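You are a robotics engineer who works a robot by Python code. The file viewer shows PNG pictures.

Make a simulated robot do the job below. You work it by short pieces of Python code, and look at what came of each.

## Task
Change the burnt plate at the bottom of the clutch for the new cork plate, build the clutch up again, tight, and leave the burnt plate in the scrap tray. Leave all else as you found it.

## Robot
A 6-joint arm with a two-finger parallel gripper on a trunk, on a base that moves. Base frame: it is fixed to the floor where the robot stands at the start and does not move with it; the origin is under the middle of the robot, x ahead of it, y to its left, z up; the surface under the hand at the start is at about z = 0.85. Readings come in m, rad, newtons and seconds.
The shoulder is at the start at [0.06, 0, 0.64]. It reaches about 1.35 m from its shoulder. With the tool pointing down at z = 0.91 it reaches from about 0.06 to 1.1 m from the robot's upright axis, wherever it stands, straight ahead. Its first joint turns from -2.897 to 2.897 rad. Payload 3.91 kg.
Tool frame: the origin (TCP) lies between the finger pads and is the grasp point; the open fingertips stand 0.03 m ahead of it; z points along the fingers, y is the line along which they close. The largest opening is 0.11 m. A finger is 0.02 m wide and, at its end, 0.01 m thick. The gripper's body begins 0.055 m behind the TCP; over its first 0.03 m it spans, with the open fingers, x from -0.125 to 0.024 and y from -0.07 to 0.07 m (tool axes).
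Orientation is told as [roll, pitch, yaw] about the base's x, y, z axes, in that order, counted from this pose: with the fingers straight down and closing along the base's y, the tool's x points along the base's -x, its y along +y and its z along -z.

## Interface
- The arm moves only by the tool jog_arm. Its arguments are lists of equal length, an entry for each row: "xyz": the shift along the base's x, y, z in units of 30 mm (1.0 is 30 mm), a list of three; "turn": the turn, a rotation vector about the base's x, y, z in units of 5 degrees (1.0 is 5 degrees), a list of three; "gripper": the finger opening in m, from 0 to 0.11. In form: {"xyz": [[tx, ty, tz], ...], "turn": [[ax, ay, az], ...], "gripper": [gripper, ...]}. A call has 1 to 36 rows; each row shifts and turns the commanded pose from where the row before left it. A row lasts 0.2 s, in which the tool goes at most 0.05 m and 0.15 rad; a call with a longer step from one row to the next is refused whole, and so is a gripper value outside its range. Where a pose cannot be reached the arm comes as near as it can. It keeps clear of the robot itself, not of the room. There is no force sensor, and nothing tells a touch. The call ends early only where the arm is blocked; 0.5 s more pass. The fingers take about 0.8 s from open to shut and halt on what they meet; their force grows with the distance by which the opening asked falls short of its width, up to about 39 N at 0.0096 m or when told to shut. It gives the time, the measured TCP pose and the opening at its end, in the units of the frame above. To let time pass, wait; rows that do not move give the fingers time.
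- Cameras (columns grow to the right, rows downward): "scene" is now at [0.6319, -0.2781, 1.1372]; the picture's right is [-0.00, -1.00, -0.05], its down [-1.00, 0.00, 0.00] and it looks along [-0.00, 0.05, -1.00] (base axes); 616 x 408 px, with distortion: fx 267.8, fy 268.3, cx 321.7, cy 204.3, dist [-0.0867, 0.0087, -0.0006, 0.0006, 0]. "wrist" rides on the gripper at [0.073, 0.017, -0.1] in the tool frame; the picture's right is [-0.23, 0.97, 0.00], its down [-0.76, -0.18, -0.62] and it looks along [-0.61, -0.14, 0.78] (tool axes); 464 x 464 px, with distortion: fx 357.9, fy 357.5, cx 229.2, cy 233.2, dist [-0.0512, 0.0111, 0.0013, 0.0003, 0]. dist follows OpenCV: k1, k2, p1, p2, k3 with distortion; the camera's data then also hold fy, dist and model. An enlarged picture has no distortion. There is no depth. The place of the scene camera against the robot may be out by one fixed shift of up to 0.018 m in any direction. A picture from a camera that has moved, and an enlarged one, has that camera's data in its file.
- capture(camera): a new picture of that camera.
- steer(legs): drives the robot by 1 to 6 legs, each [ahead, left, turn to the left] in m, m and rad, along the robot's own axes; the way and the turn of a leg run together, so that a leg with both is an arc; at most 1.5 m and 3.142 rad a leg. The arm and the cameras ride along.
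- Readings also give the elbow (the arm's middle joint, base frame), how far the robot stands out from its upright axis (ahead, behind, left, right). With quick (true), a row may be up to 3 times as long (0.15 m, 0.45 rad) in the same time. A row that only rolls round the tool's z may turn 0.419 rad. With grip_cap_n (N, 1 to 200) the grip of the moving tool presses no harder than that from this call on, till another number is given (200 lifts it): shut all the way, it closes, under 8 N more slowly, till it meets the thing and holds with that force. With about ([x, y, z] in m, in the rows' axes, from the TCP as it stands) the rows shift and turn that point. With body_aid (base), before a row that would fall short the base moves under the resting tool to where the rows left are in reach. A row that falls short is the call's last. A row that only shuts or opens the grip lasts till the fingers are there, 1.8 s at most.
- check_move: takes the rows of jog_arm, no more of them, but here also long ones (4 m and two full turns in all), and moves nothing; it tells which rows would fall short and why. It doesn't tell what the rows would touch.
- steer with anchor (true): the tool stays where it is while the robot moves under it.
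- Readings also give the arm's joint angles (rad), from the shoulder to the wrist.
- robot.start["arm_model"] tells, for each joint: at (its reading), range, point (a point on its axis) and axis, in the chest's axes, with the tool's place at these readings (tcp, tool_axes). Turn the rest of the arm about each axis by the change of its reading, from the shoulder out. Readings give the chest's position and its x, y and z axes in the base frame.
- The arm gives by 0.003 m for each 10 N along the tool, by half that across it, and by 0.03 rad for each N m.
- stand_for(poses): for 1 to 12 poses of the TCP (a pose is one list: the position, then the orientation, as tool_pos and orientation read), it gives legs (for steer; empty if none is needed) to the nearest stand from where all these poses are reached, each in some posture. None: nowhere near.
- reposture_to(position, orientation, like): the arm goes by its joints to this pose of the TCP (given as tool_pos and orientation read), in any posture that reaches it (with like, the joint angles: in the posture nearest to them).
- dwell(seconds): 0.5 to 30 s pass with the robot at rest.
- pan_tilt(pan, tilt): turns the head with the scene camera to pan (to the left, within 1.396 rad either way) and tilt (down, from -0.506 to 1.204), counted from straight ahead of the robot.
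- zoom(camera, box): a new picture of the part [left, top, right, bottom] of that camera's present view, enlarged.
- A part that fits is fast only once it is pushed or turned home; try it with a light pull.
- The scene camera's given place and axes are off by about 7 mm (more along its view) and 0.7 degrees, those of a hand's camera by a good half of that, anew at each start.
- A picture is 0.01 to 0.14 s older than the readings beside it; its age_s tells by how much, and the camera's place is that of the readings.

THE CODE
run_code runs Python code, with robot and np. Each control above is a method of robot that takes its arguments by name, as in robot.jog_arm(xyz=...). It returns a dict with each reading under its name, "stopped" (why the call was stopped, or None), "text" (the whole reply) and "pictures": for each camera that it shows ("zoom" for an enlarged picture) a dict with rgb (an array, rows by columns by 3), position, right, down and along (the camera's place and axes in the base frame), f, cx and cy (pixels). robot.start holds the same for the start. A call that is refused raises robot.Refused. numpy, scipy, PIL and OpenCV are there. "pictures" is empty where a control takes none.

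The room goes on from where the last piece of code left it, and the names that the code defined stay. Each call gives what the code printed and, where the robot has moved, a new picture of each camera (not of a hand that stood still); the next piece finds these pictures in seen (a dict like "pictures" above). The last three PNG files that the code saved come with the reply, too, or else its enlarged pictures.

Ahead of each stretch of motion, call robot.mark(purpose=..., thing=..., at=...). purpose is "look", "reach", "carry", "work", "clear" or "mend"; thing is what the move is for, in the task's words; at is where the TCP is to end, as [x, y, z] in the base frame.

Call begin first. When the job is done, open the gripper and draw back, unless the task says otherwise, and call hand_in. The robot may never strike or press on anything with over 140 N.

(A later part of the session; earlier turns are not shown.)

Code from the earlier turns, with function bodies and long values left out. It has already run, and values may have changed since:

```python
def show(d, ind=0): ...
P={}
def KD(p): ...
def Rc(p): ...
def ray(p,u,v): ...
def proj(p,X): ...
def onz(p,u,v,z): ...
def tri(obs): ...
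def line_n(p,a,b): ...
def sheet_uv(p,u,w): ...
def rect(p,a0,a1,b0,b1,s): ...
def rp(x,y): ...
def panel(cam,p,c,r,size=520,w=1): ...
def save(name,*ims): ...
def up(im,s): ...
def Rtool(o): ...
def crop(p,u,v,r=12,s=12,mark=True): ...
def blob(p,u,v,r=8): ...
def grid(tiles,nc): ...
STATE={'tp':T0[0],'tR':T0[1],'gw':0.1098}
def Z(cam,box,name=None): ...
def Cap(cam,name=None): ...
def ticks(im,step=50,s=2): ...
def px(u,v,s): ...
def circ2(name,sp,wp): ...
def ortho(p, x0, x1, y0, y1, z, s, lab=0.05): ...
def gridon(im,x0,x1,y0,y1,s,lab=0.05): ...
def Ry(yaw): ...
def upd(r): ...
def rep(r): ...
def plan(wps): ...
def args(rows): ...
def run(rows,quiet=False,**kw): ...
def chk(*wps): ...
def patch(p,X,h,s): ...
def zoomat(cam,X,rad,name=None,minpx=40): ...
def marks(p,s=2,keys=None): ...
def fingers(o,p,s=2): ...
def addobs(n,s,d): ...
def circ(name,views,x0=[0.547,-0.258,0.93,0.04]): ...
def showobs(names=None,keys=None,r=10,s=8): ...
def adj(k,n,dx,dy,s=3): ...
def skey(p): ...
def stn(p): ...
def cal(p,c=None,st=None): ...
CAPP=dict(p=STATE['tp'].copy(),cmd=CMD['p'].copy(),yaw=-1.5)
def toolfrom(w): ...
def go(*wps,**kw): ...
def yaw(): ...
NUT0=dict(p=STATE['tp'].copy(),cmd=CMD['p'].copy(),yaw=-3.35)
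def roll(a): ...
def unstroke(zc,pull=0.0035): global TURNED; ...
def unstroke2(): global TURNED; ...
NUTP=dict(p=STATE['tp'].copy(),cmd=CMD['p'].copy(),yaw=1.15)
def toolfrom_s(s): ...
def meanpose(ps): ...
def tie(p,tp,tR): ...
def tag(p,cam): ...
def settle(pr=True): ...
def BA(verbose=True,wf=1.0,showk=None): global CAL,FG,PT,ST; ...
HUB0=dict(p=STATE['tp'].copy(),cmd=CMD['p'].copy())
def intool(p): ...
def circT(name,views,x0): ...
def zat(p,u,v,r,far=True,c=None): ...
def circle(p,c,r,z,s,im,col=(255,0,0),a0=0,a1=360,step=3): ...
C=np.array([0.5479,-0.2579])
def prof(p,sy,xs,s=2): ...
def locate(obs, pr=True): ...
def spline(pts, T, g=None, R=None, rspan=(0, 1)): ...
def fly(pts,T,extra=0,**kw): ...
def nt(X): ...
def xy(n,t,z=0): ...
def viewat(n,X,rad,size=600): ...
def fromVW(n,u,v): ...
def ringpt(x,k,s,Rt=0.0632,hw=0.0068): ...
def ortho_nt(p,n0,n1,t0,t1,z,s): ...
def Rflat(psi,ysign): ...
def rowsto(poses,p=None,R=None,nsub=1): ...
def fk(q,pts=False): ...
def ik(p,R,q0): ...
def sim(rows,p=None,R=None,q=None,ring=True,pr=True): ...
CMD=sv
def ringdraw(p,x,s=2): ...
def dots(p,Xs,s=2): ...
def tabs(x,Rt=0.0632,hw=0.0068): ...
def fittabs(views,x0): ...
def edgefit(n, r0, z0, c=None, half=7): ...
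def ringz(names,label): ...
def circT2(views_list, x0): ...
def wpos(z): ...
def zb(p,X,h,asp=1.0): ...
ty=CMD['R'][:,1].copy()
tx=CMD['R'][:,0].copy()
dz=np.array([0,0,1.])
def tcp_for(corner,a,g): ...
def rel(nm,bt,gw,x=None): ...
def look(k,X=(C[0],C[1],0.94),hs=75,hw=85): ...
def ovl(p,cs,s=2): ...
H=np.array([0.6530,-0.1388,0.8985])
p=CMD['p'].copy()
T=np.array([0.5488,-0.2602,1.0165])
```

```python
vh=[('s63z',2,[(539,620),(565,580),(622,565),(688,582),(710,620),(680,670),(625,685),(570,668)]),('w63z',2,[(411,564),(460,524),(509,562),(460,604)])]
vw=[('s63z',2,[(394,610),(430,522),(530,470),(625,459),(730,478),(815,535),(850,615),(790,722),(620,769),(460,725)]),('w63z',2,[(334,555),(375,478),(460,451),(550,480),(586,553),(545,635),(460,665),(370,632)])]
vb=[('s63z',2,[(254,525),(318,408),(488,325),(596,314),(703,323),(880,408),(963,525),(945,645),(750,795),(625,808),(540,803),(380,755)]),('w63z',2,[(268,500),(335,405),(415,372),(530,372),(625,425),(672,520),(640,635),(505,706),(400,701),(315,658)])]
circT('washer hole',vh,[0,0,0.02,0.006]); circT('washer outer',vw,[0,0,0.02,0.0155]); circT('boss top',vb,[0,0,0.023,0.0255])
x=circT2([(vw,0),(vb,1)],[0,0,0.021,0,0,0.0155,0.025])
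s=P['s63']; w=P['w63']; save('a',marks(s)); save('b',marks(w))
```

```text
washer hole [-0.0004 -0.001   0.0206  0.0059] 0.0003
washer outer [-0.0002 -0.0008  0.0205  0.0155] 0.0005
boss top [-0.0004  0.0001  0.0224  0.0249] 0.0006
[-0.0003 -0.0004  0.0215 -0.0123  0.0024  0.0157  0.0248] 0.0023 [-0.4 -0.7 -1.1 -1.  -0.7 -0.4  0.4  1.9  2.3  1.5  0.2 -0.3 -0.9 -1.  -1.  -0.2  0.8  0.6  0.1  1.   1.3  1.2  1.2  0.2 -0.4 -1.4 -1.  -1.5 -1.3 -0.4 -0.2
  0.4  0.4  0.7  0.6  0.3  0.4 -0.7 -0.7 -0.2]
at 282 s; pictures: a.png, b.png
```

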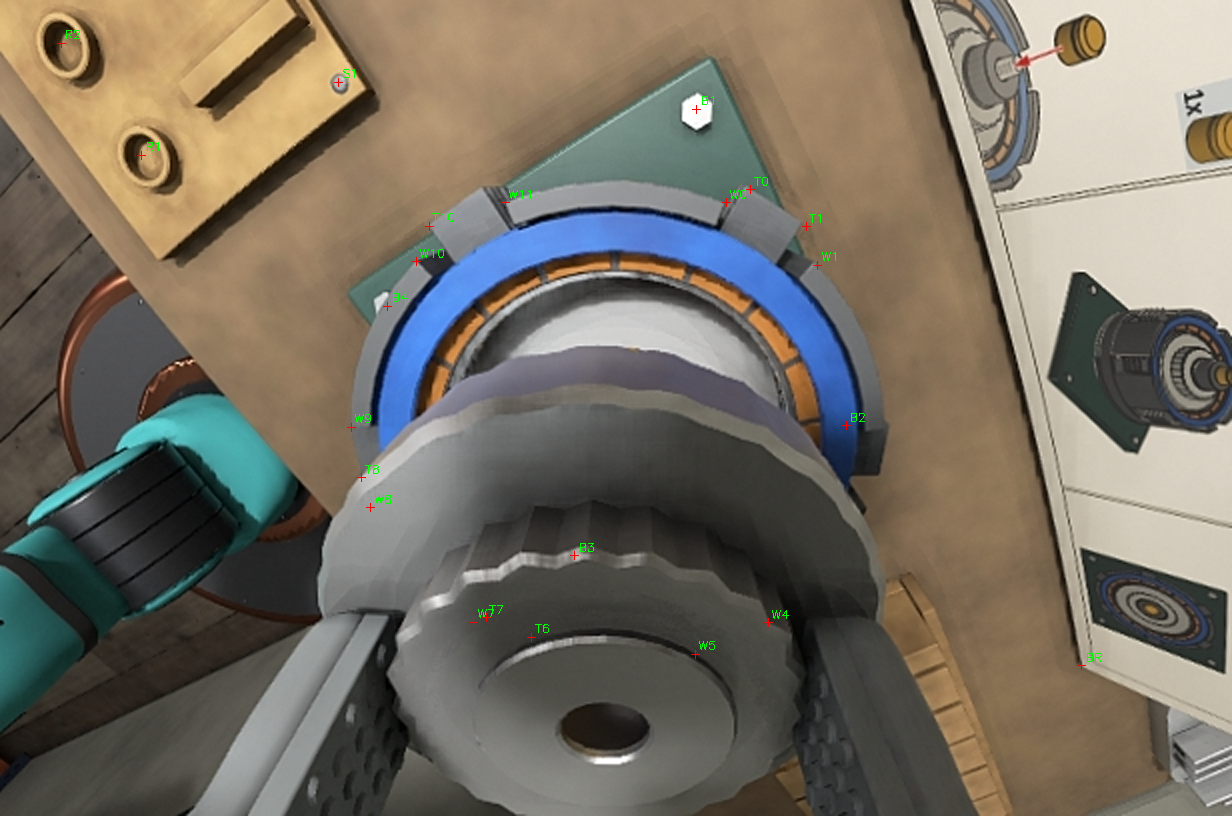

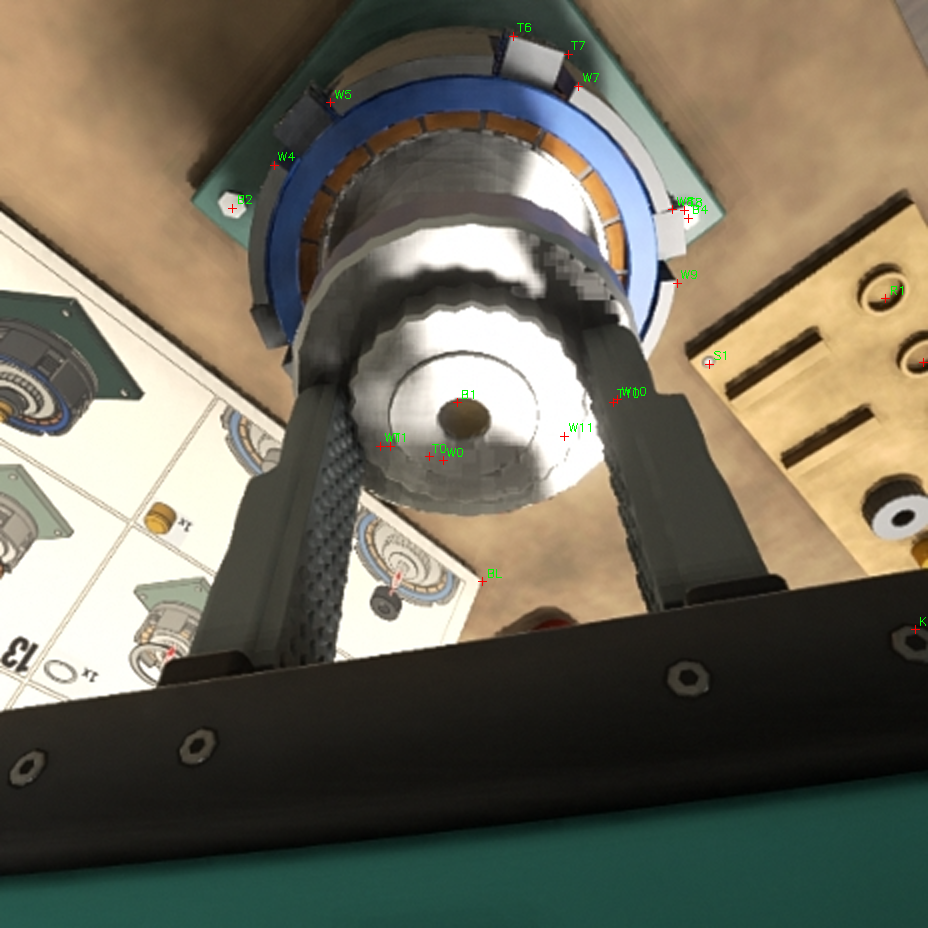

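```python
go(dict(d=[0.0002,-0.0004,-0.0275],v=0.05,ease=True))
look(64,X=(C[0],C[1],0.955),hs=130,hw=150)
save('c',marks(P['s64'],1.7),marks(P['w64'],1.7))
```

```text
t 283.4 pos [ 0.5491 -0.2589  0.9899] ori [0.0, 0.002, 0.622] gw 0.0515 err mm [0.1 1.7 0.9] rot [-0.001  0.002  0.001] q7 -1.11 stopped None
  settled [ 0.5481 -0.2592  0.9901] err mm [-0.9  1.4  1.1] rot [-0.     0.001 -0.   ]
at 284 s; pictures: scene, wrist, a.png, b.png, c.png
```

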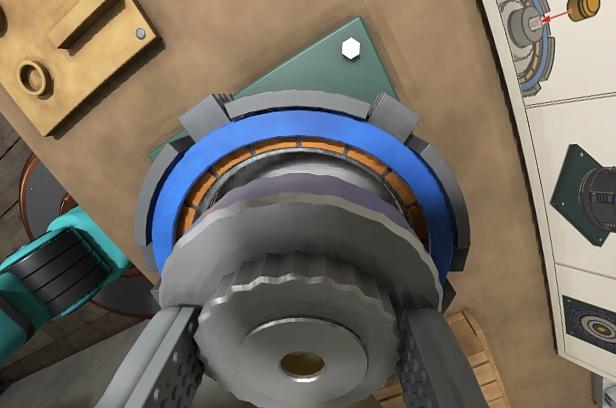

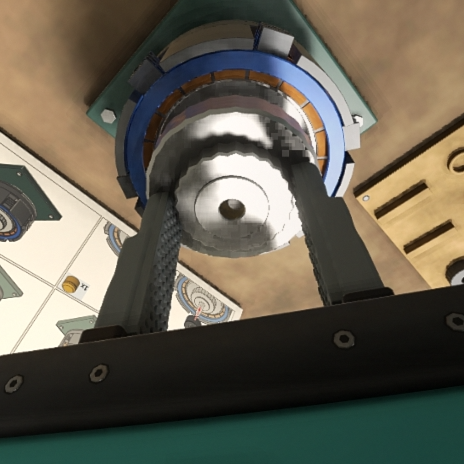

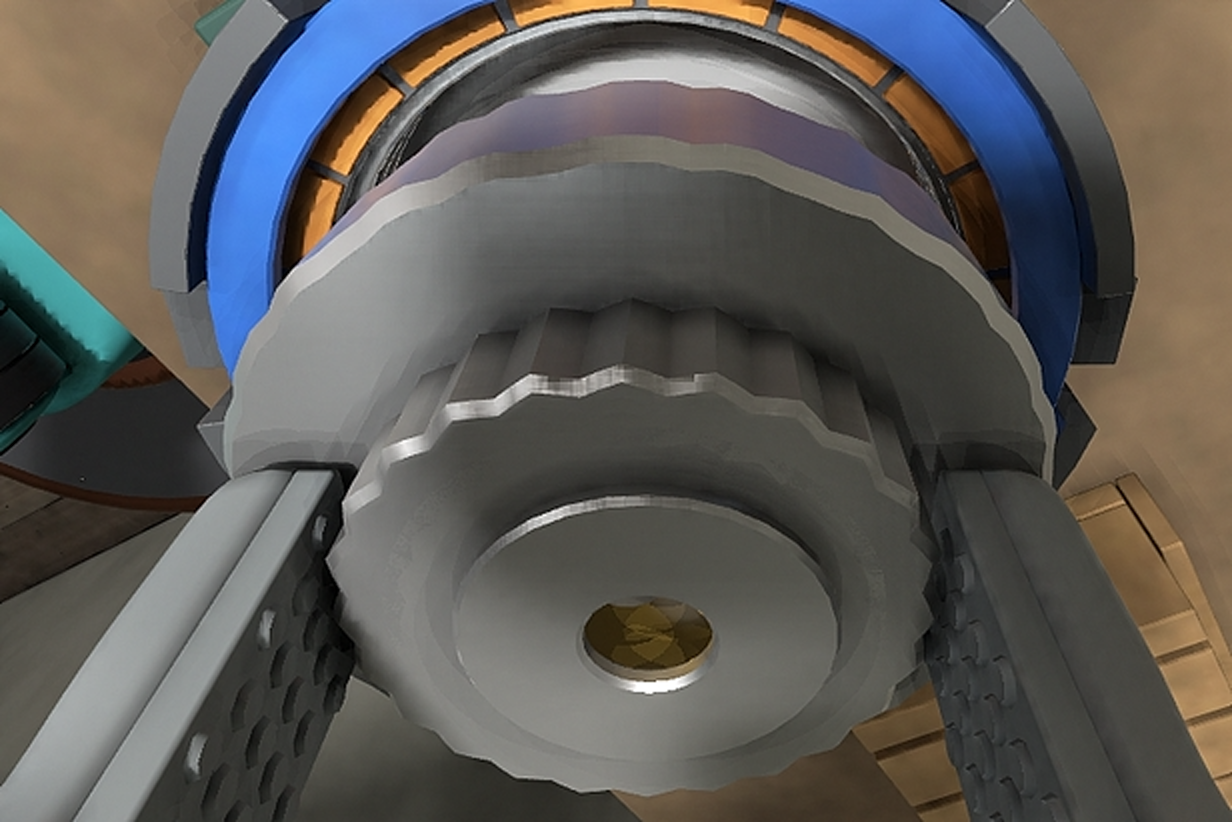

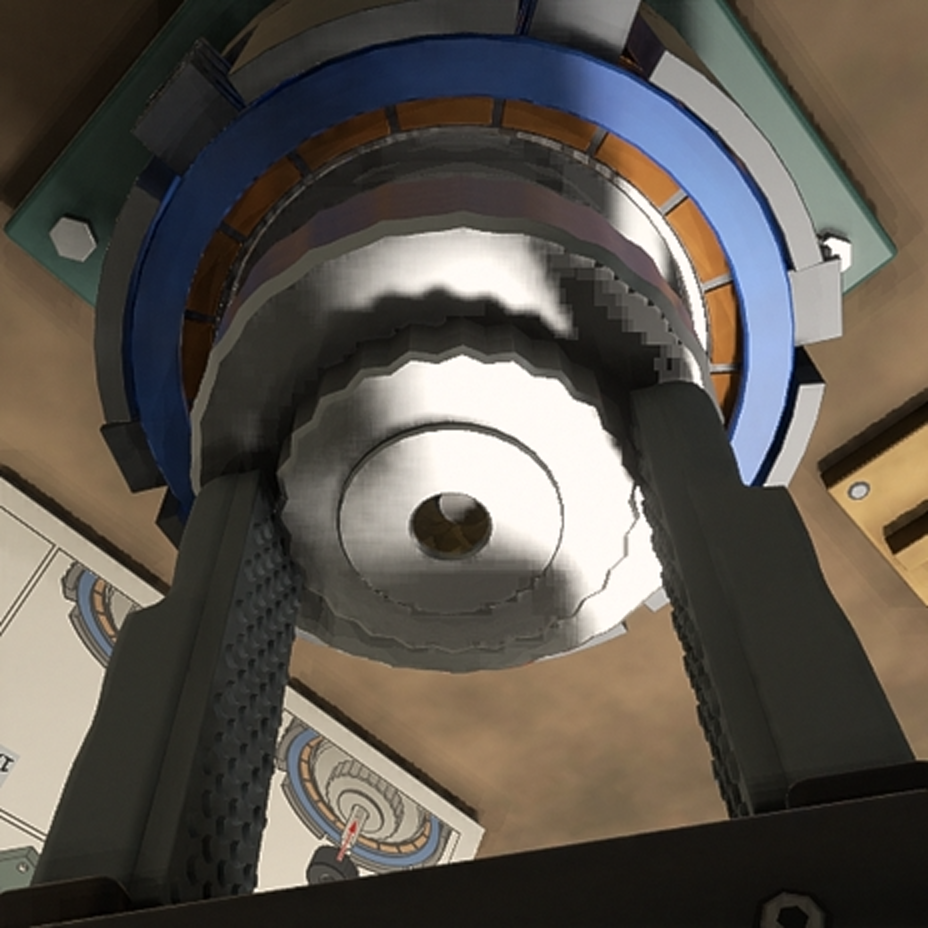

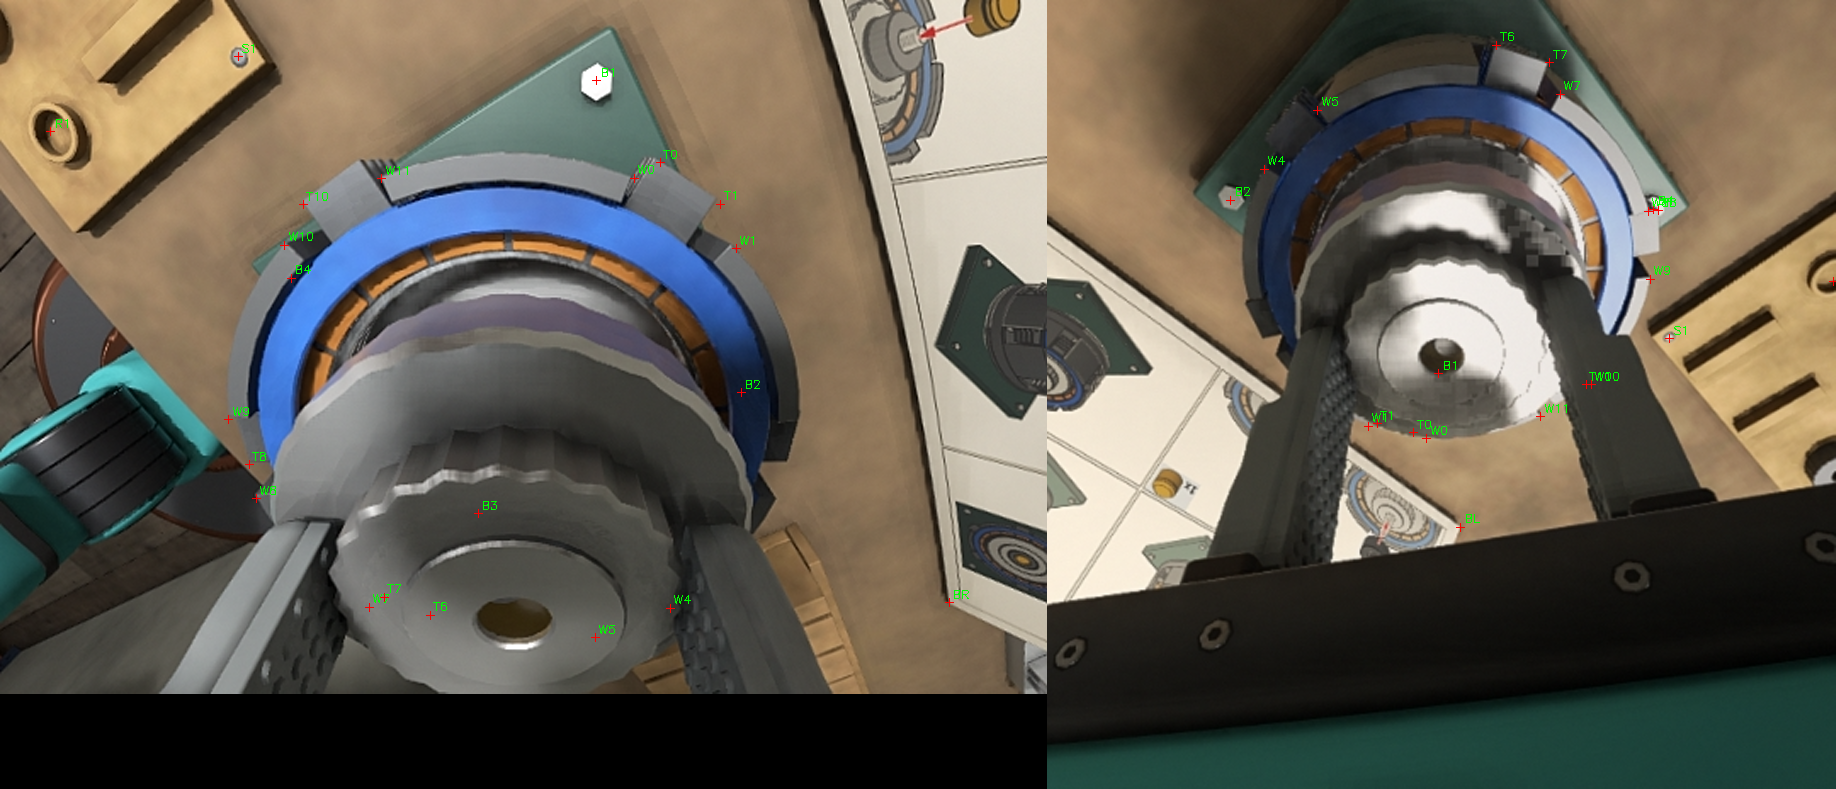

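```python
tp=locate([('w64z',2,{'W4':(136,181),'W5':(229,72),'W7':(665,52),'W9':(824,384),'B2':(72,239),'S1':(859,491)}),
 ('s64z',2,{'W9':(152,290)}),('s64',1.7,{'W11':(382,179),'W0':(634,178),'W1':(736,249),'W10':(285,245),'B1':(596,82),'S1':(239,57)})])
print('hub centre',tp+tx*-0.0004+ty*0.0001)
circ('cork inner 64',[('s64z',2,[(348,180),(403,97),(512,27),(640,8),(772,29),(885,92),(945,180)]),('w64z',2,[(208,322),(243,240),(303,172),(397,132),(497,127),(595,152),(668,210),(704,290),(710,365)])],[0.548,-0.258,0.929,0.042])
circ('cork inner 61',[('s61y',2,[(252,353),(278,240),(357,135),(475,62),(620,38),(765,62),(897,133),(972,240),(998,350),(985,465),(935,560),(745,677),(520,678),(325,562)]),('w61y',2,[(113,385),(157,270),(247,177),(367,115),(510,105),(645,148),(745,235),(805,345),(818,455),(650,725),(540,765),(325,748),(160,612)])],[0.548,-0.258,0.929,0.042])
```

```text
located [ 0.5483 -0.2593  0.9907] corr [ 0.0002 -0.      0.0006  0.0001 -0.0004  0.002 ] res [-1.8  1.7  0.1  2.5  0.2 -2.6 -0.1 -0.3  0.   0.5 -0.4  0.3 -0.3  1.8  0.5 -0.5 -1.2  1.  -2.2  0.   1.3 -0.4  0.3 -0.7 -0.1 -0.5]
hub centre [ 0.5485 -0.2589  0.9907]
cork inner 64 [ 0.5485 -0.2578  0.927   0.0426] 0.0007
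cork inner 61 [ 0.5482 -0.2581  0.9275  0.0424] 0.0006
at 284 s; pictures: none, as the robot has not moved
```

```python
go(dict(d=[-0.0003,0.0006,-0.001],n=1),dict(d=[0,0,-0.007],n=3))
e=STATE['tp'][2]-CMD['p'][2]
if e<0.003:
    go(dict(d=[0,0,-0.010],n=3))
look(65,X=(C[0],C[1],0.95),hs=130,hw=150)
```

```text
t 284.8 pos [ 0.5488 -0.2585  0.9828] ori [0.0, 0.002, 0.622] gw 0.0515 err mm [0.1 1.5 1.8] rot [-0.001  0.002  0.001] q7 -1.108 stopped None
  settled [ 0.5483 -0.2588  0.9825] err mm [-0.4  1.2  1.5] rot [-0.     0.002 -0.   ]
t 285.7 pos [ 0.5488 -0.258   0.9718] ori [0.0, 0.002, 0.622] gw 0.0515 err mm [0.1 2.  0.8] rot [-0.001  0.002  0.001] q7 -1.108 stopped None
  settled [ 0.5484 -0.2587  0.9723] err mm [-0.3  1.3  1.3] rot [ 0.     0.002 -0.   ]
at 286 s; pictures: scene, wrist, a.png, b.png
```

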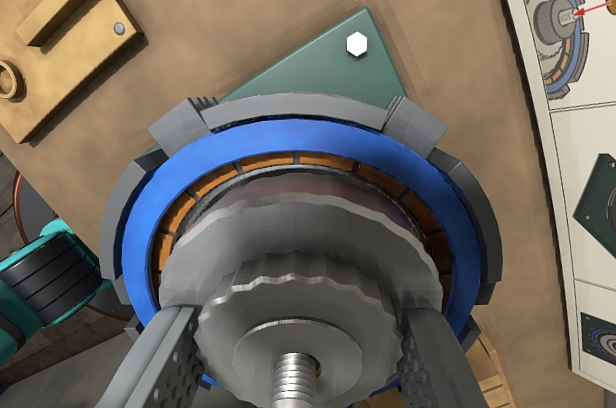

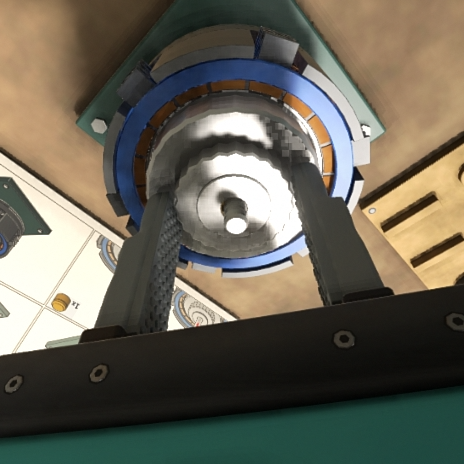

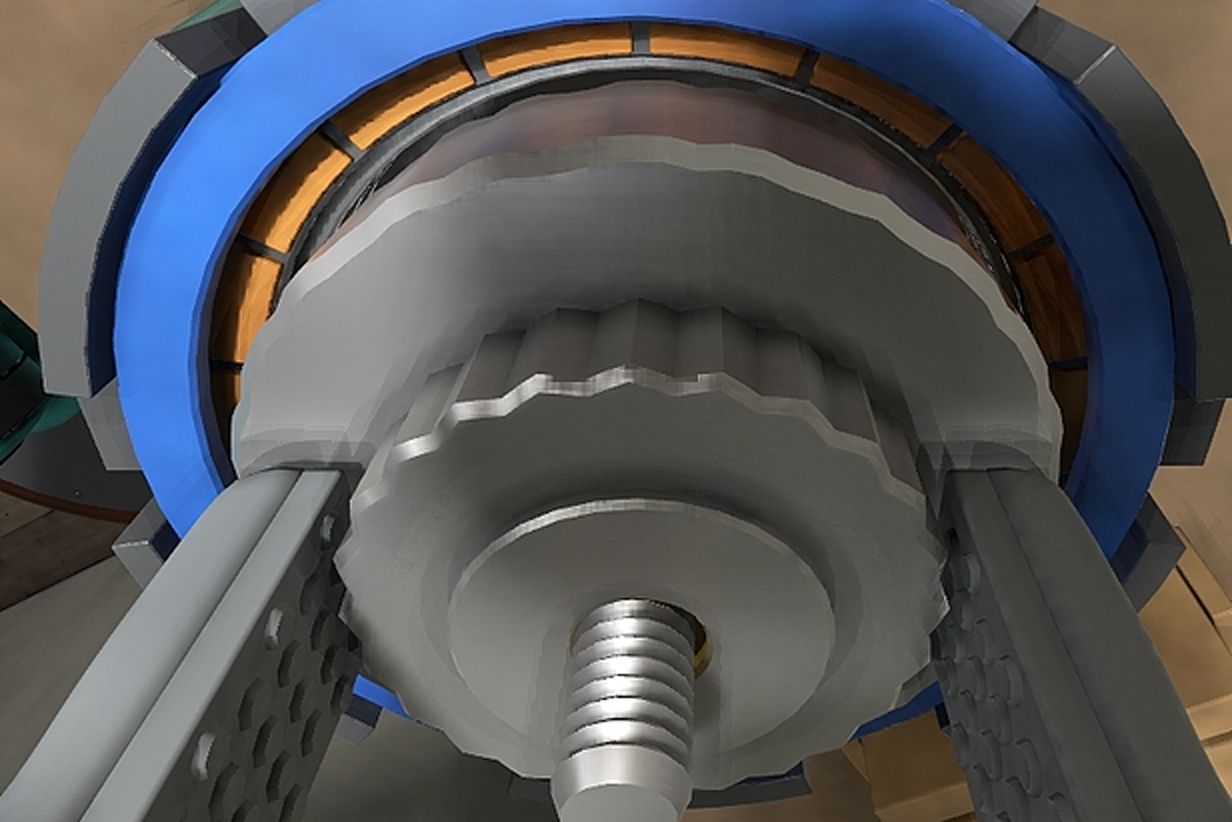

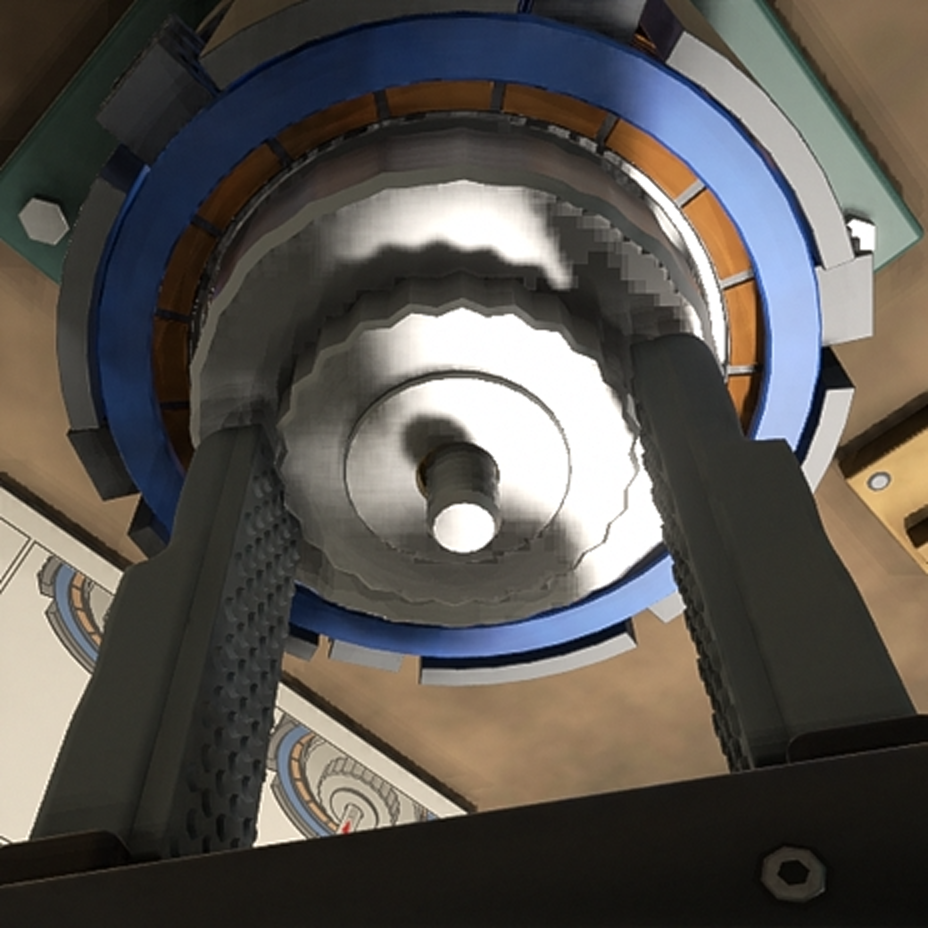

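```python
go(dict(d=[-0.0001,0.0002,-0.009],n=3),dict(d=[0,0,-0.004],n=3))
look(66,X=(C[0],C[1],0.94),hs=130,hw=150)
```

```text
t 287.4 pos [ 0.5468 -0.2581  0.9599] ori [0.0, 0.002, 0.622] gw 0.0515 err mm [-1.8  1.7  1.9] rot [-0.001  0.002  0.001] q7 -1.107 stopped None
  settled [ 0.5472 -0.2582  0.9602] err mm [-1.4  1.6  2.2] rot [-0.     0.001 -0.001]
at 287 s; pictures: scene, wrist, a.png, b.png
```

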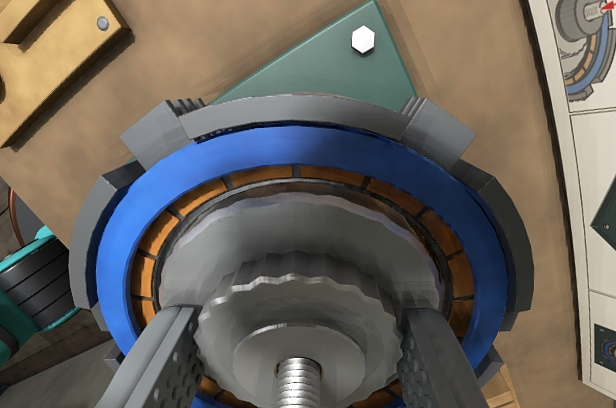

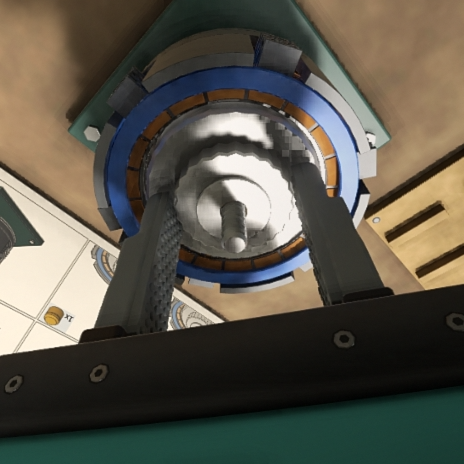

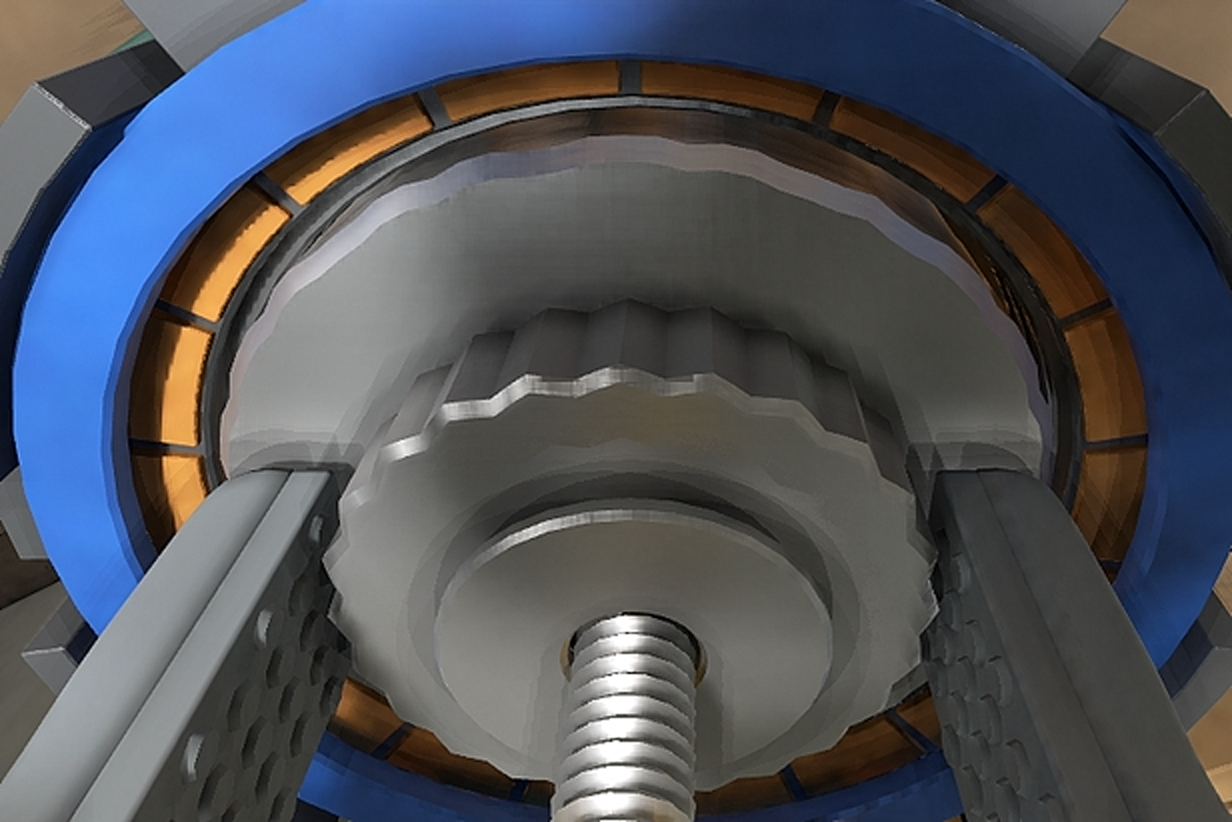

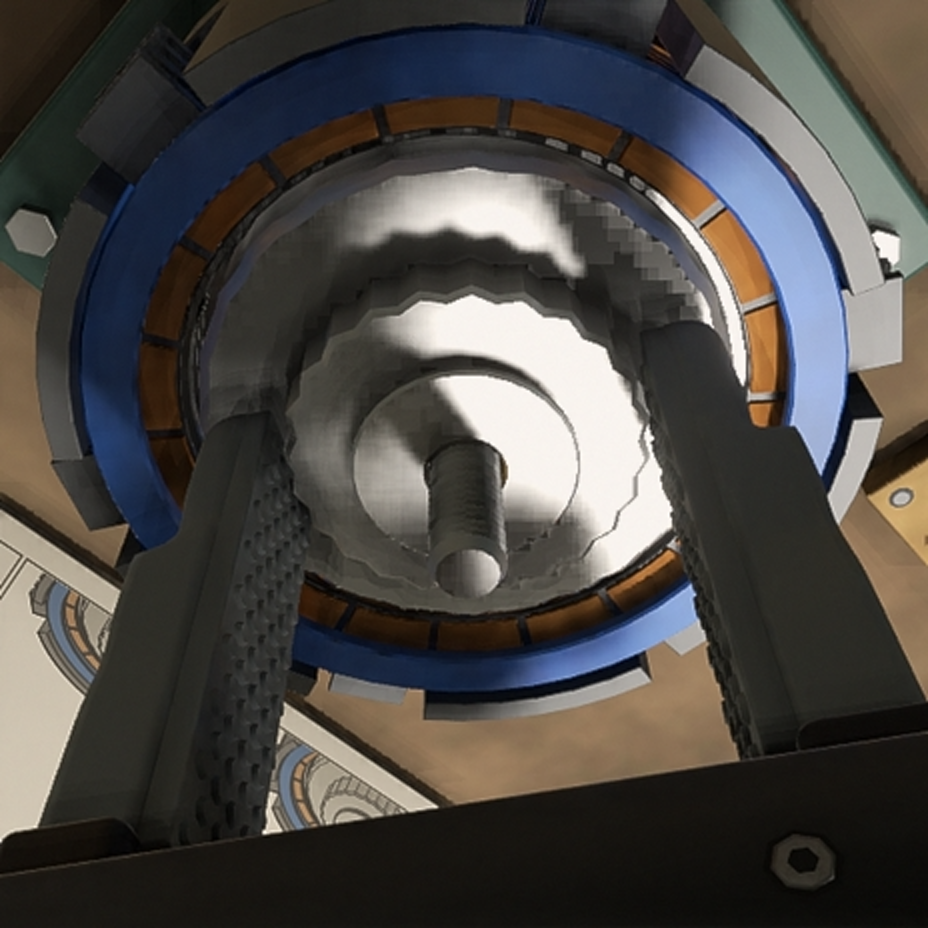

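```python
tp=locate([('w66z',2,{'W4':(92,174),'W5':(186,73),'W7':(706,50),'W9':(883,417),'B2':(31,233),'S1':(901,497)}),
 ('s66z',2,{'W10':(36,84),'W1':(1205,90),'W8':(22,654)}),('s66',1,{'B1':(363,39),'S1':(103,23)})])
circ('steel washer',[('s66z',2,[(439,635),(470,570),(550,532),(632,522),(720,535),(795,580),(826,640),(790,720),(480,725)]),('w66z',2,[(356,465),(395,397),(468,374),(545,400),(578,465),(550,530),(385,530)])],[0.548,-0.258,0.942,0.0155])
print('boss top',tp[2]-0.0224); print(HUB0)
print([ (k,np.round(P[k]['tp'],4)) for k in P if k.startswith('w') and k[1:].isdigit() and np.hypot(*(P[k]['tp'][:2]-C[:2]))<0.006])
```

```text
located [ 0.5479 -0.2579  0.9616] corr [ 0.0007  0.0003  0.0014  0.0004 -0.0026  0.0019] res [-8.3 14.6  1.1  1.5  0.2 -4.7 -0.   0.4  1.5 -0.3  0.4 -0.2 -0.5 -0.3  0.7  6.3  1.7 -1.4 -3.1 -0.2 -0.6  0.6]
steel washer [ 0.5483 -0.2577  0.9424  0.0154] 0.0003
boss top 0.939247024525887
{'p': array([ 0.5472, -0.2582,  0.9622]), 'cmd': array([ 0.5472, -0.2589,  0.9595])}
[('w5', array([ 0.5469, -0.2585,  1.0168])), ('w8', array([ 0.5486, -0.2571,  1.0182])), ('w9', array([ 0.5483, -0.2589,  0.9852])), ('w12', array([ 0.5504, -0.2591,  0.9993])), ('w13', array([ 0.5467, -0.2579,  1.0411])), ('w16', array([ 0.5477, -0.2573,  1.0037])), ('w17', array([ 0.5462, -0.2584,  0.9441])), ('w18', array([ 0.5478, -0.2582,  0.9413])), ('w19', array([ 0.5475, -0.2588,  0.9507])), ('w22', array([ 0.5496, -0.258 ,  0.9413])), ('w23', array([ 0.5467, -0.2573,  0.9517])), ('w33', array([ 0.5457, -0.256 ,  0.9711])), ('w34', array([ 0.5462, -0.2574,  0.9668])), ('w35', array([ 0.5474, -0.2581,  0.9412])), ('w36', array([ 0.5469, -0.2571,  0.9986])), ('w39', array([ 0.5462, -0.2591,  0.9685])), ('w40', array([ 0.5478, -0.2583,  0.9666])), ('w41', array([ 0.5476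, -0.2589,  0.944 ])), ('w42', array([ 0.5485, -0.2568,  1.005 ])), ('w43', array([ 0.5453, -0.2564,  0.9597])), ('w44', array([ 0.545 , -0.2556,  0.9618])), ('w45', array([ 0.5474, -0.2585,  0.9618])), ('w46', array([ 0.5487, -0.2579,  0.9622])), ('w48', array([ 0.5469, -0.2581,  1.0248])), ('w52', array([ 0.5447, -0.2601,  0.9799])), ('w53', array([ 0.5454, -0.2569,  0.9481])), ('w54', array([ 0.5475, -0.2573,  0.9909])), ('w61', array([ 0.5494, -0.2554,  1.0087])), ('w63', array([ 0.5474, -0.2581,  1.0174])), ('w64', array([ 0.5481, -0.2592,  0.9901])), ('w65', array([ 0.5484, -0.2587,  0.9723])), ('w66', array([ 0.5472, -0.2582,  0.9602]))]
at 287 s; pictures: none, as the robot has not moved
```

```python
print(NUTP,NUT0,CAPP)
robot.mark(purpose='clear',thing='hub',at=[0.548,-0.258,1.0])
go(dict(g=0.062,d=[0,0,0.001],n=2),quiet=True)
robot.mark(purpose='reach',thing='nut',at=[0.6027,-0.0027,0.8905])
N=np.array([0.6027,-0.0040,0.8880]); p=CMD['p'].copy()
fly([p+[0.001,0.001,0.03],(0.556,-0.225,1.012),(0.585,-0.09,0.985),(N[0]-0.001,N[1]-0.004,0.93),(N[0],N[1],0.905),N],3.4,R=Ry(1.15),rspan=(0.15,0.8),g=lambda s:0.062 if s<0.3 else 0.044)
look(67,X=(0.6027,-0.0027,0.866),hs=70,hw=85)
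```

```text
{'p': array([ 0.6031, -0.0018,  0.8891]), 'cmd': array([ 0.603 , -0.003 ,  0.8865]), 'yaw': 1.15} {'p': array([ 0.5494, -0.2583,  0.9709]), 'cmd': array([ 0.5476, -0.2593,  0.9718]), 'yaw': -3.35} {'p': array([0.6201, 0.0393, 0.8923]), 'cmd': array([0.62  , 0.04  , 0.8865]), 'yaw': -1.5}
max step 0.0329 0.072
t 292.9 pos [ 0.6012 -0.0022  0.8898] ori [0.0, -0.003, 1.149] gw 0.0436 err mm [-1.5  1.8  1.8] rot [ 0.003 -0.001 -0.001] q7 -1.152 stopped None
  settled [ 0.6019 -0.0023  0.8904] err mm [-0.8  1.7  2.4] rot [ 0.001 -0.001 -0.001]
at 293 s; pictures: scene, wrist, a.png, b.png
```

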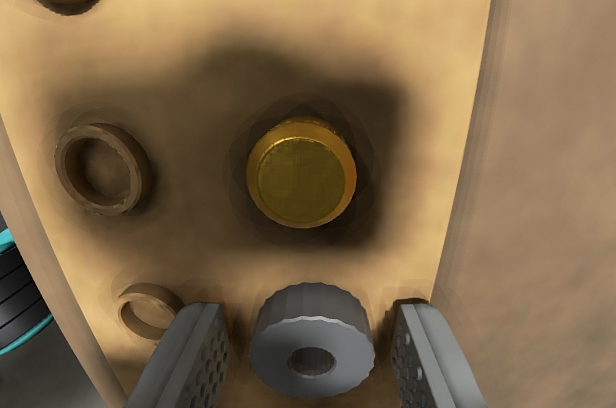

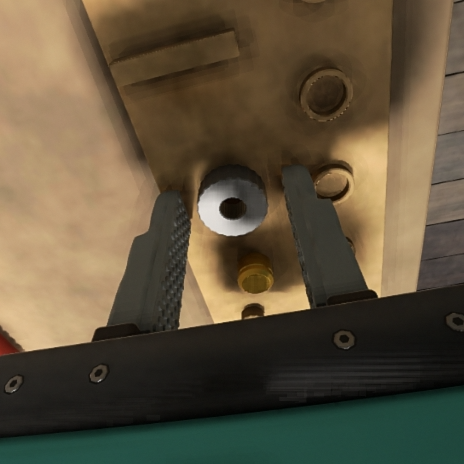

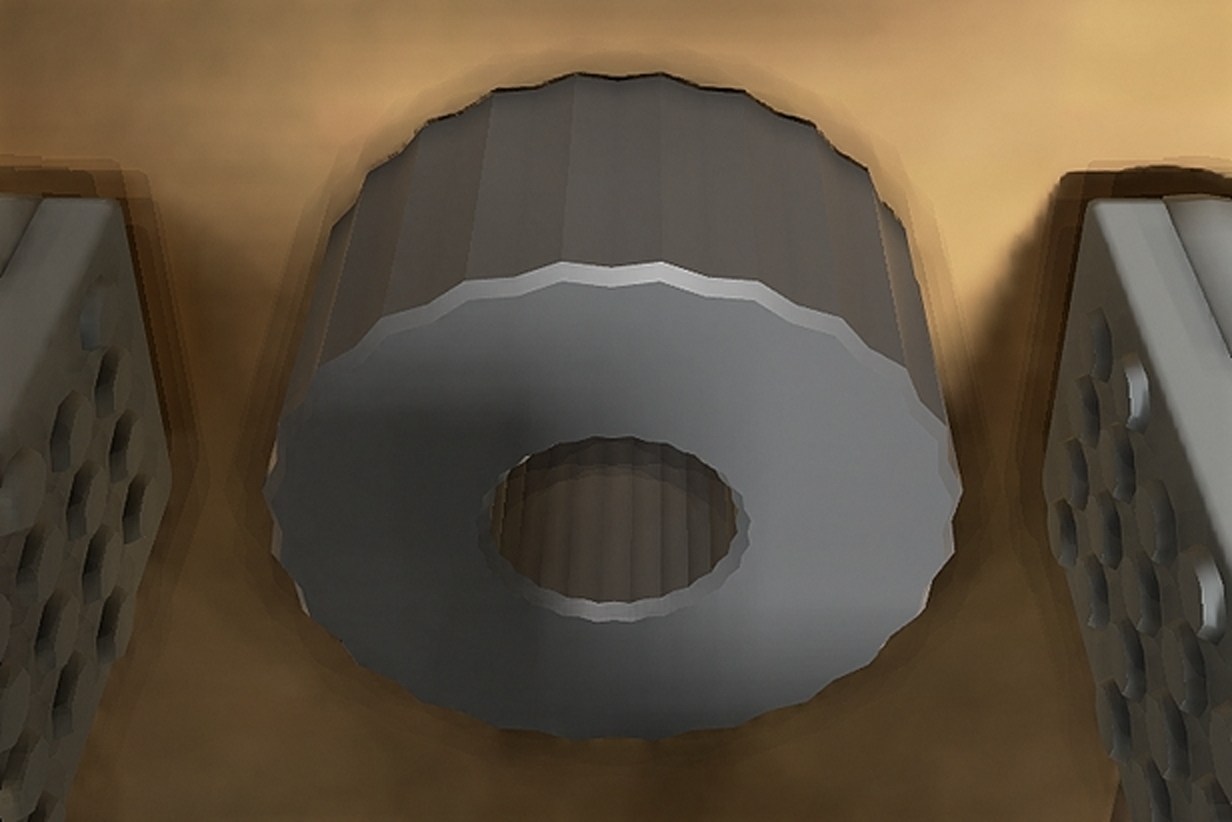

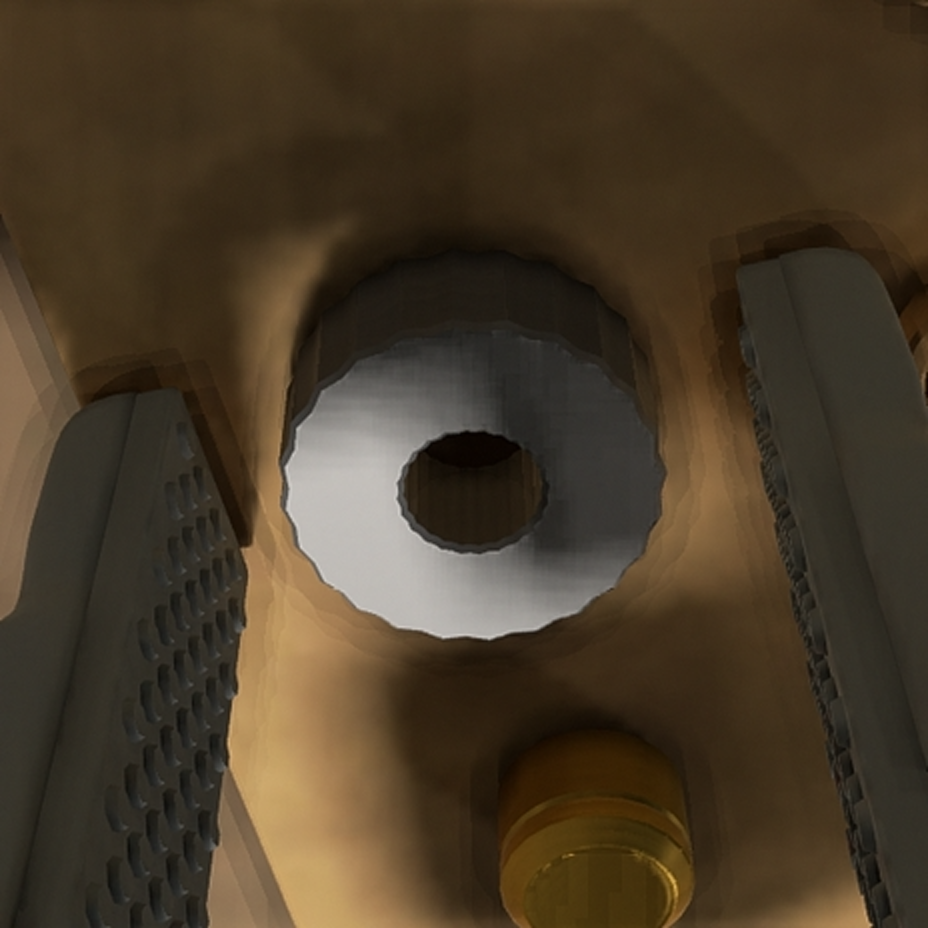

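```python
circT('nut hole',[('s67z',2,[(478,525),(520,460),(615,434),(705,460),(750,525),(700,597),(615,622),(530,597)]),('w67z',2,[(397,490),(472,430),(549,490),(473,555)])],[0,0,0.02,0.006])
circT('nut top',[('s67z',2,[(274,490),(385,333),(560,283),(660,283),(838,333),(950,490),(865,665),(665,740),(565,740),(360,668)]),('w67z',2,[(286,470),(355,360),(460,331),(555,345),(660,475),(615,580),(485,640),(365,610)])],[0,0,0.02,0.0145])
circT('nut bottom',[('s67z',2,[(370,172),(492,92),(577,73),(660,72),(745,90),(865,170)]),('w67z',2,[(320,320),(400,265),(495,251),(590,285),(630,322)])],[0,0,0.032,0.015])
```

```text
nut hole [ 0.     -0.0006  0.0207  0.0059] 0.0002
nut top [ 0.0001 -0.0006  0.0207  0.0146] 0.0003
nut bottom [-0.     -0.0005  0.0323  0.015 ] 0.0002
at 293 s; pictures: none, as the robot has not moved
```

```python
go(dict(d=CMD['R'][:,1]*-0.0005,g=0.0,n=1),quiet=True); print(STATE['gw'])
assert 0.025<STATE['gw']<0.031
robot.mark(purpose='carry',thing='nut',at=[0.548,-0.258,0.982])
p=CMD['p'].copy(); T=np.array([0.5482,-0.2598,0.9995])
fly([p+[0,-0.001,0.025],(0.592,-0.06,0.975),(0.560,-0.205,1.016),(T[0]+0.0005,T[1]+0.003,1.010),T],3.4,R=np.array([0,0,2.40-1.15]),rspan=(0.12,0.88))
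look(68,X=(C[0],C[1],0.965),hs=80,hw=100)
print([k for k in P if k[1:].rstrip('abcdefghijklmnopqrstuvwxyz') in ('5','6','7','8','9','10','11','12','13')])
```

```text
0.0286
max step 0.0298 0.145
t 298.0 pos [ 0.549  -0.2582  0.9999] ori [0.003, -0.004, 2.4] gw 0.0286 err mm [0.8 1.6 0.4] rot [0.    0.005 0.   ] q7 -2.889 stopped None
  settled [ 0.5481 -0.2582  1.0001] err mm [-0.1  1.6  0.6] rot [0.001 0.003 0.   ]
['s5', 'w5', 's5cl', 'w5cl', 's5f', 'w5f', 's6', 'w6', 'w7', 's7', 's8', 'w8', 's8cl', 'w8cl', 's9', 'w9', 's10', 'w10', 's11', 'w11', 's12', 'w12', 's12cl', 'w12cl', 's13', 'w13', 's13z', 'w13z']
at 298 s; pictures: scene, wrist, a.png, b.png
```

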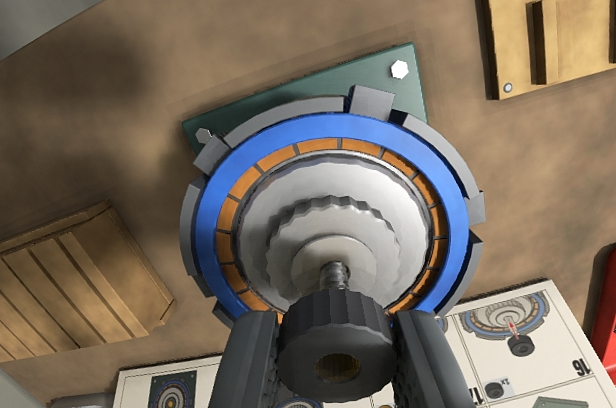

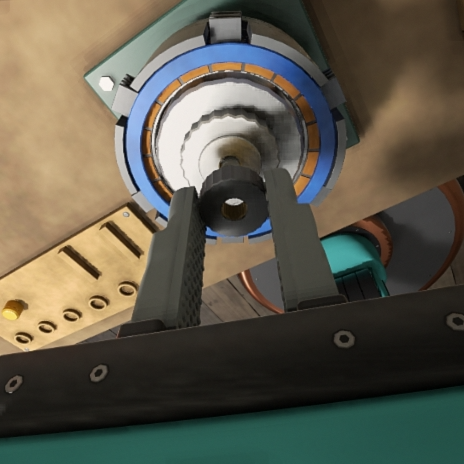

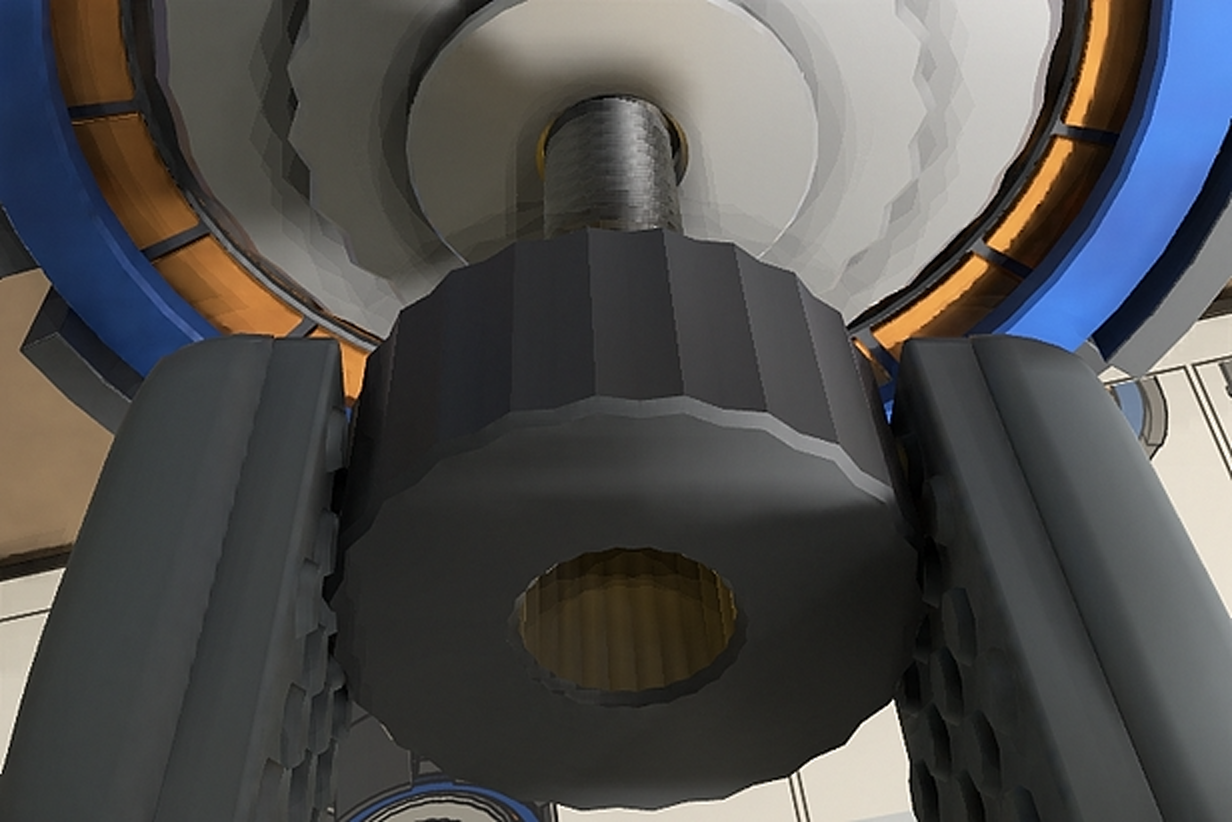

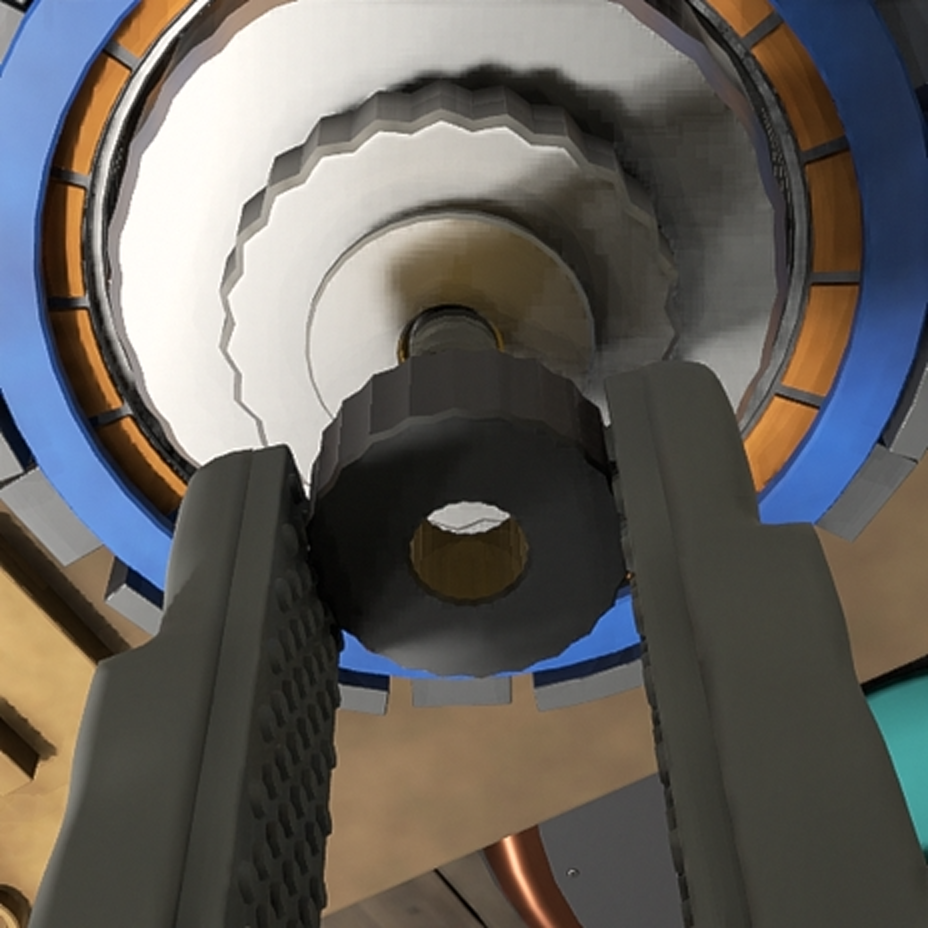

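```python
circ('nut hole',[('s68z',2,[(508,628),(545,572),(627,546),(710,572),(748,628),(705,686),(627,707),(550,686)]),('w68z',2,[(408,553),(468,500),(531,552),(470,606)])],[0.548,-0.258,0.98,0.006])
circ('nut bottom',[('s68z',2,[(400,308),(450,272),(517,242),(588,228),(663,229),(735,243),(795,272),(843,313)]),('w68z',2,[(343,402),(376,373),(413,357),(455,349),(498,351),(538,363),(575,388)])],[0.548,-0.258,0.968,0.015])
circ('washer outer',[('s68z',2,[(411,135),(435,60),(480,12),(750,15),(795,65),(817,145),(795,220),(440,235)]),('w68z',2,[(311,340),(350,252),(450,216),(545,252),(590,335),(330,410)])],[0.548,-0.258,0.942,0.0155])
circ('boss top',[('w68z',2,[(228,300),(275,193),(385,132),(440,122),(500,127),(605,178),(672,290),(240,400)]),('s68z',2,[(291,70),(292,140),(312,205),(920,45),(935,110),(920,175),(885,238)])],[0.548,-0.258,0.939,0.0249])
circ('shaft base',[('s68z',2,[(546,150),(565,112),(612,96),(655,112),(676,150)]),('w68z',2,[(409,345),(425,317),(450,307),(480,317),(495,340)])],[0.548,-0.258,0.942,0.005])
save('a',up(P['s8cl']['rgb'],2)); save('b',up(P['w8cl']['rgb'],2)); save('c',up(P['s9']['rgb'],1.5),up(P['w9']['rgb'],2))
```

```text
nut hole [ 0.5478 -0.2581  0.9797  0.0058] 0.0002
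nut bottom [ 0.5478 -0.2579  0.9684  0.0151] 0.0003
washer outer [ 0.5492 -0.2576  0.9416  0.0157] 0.0004
boss top [ 0.549  -0.2576  0.9396  0.025 ] 0.0004
shaft base [ 0.5491 -0.2579  0.9412  0.0049] 0.0002
at 298 s; pictures: a.png, b.png, c.png
```

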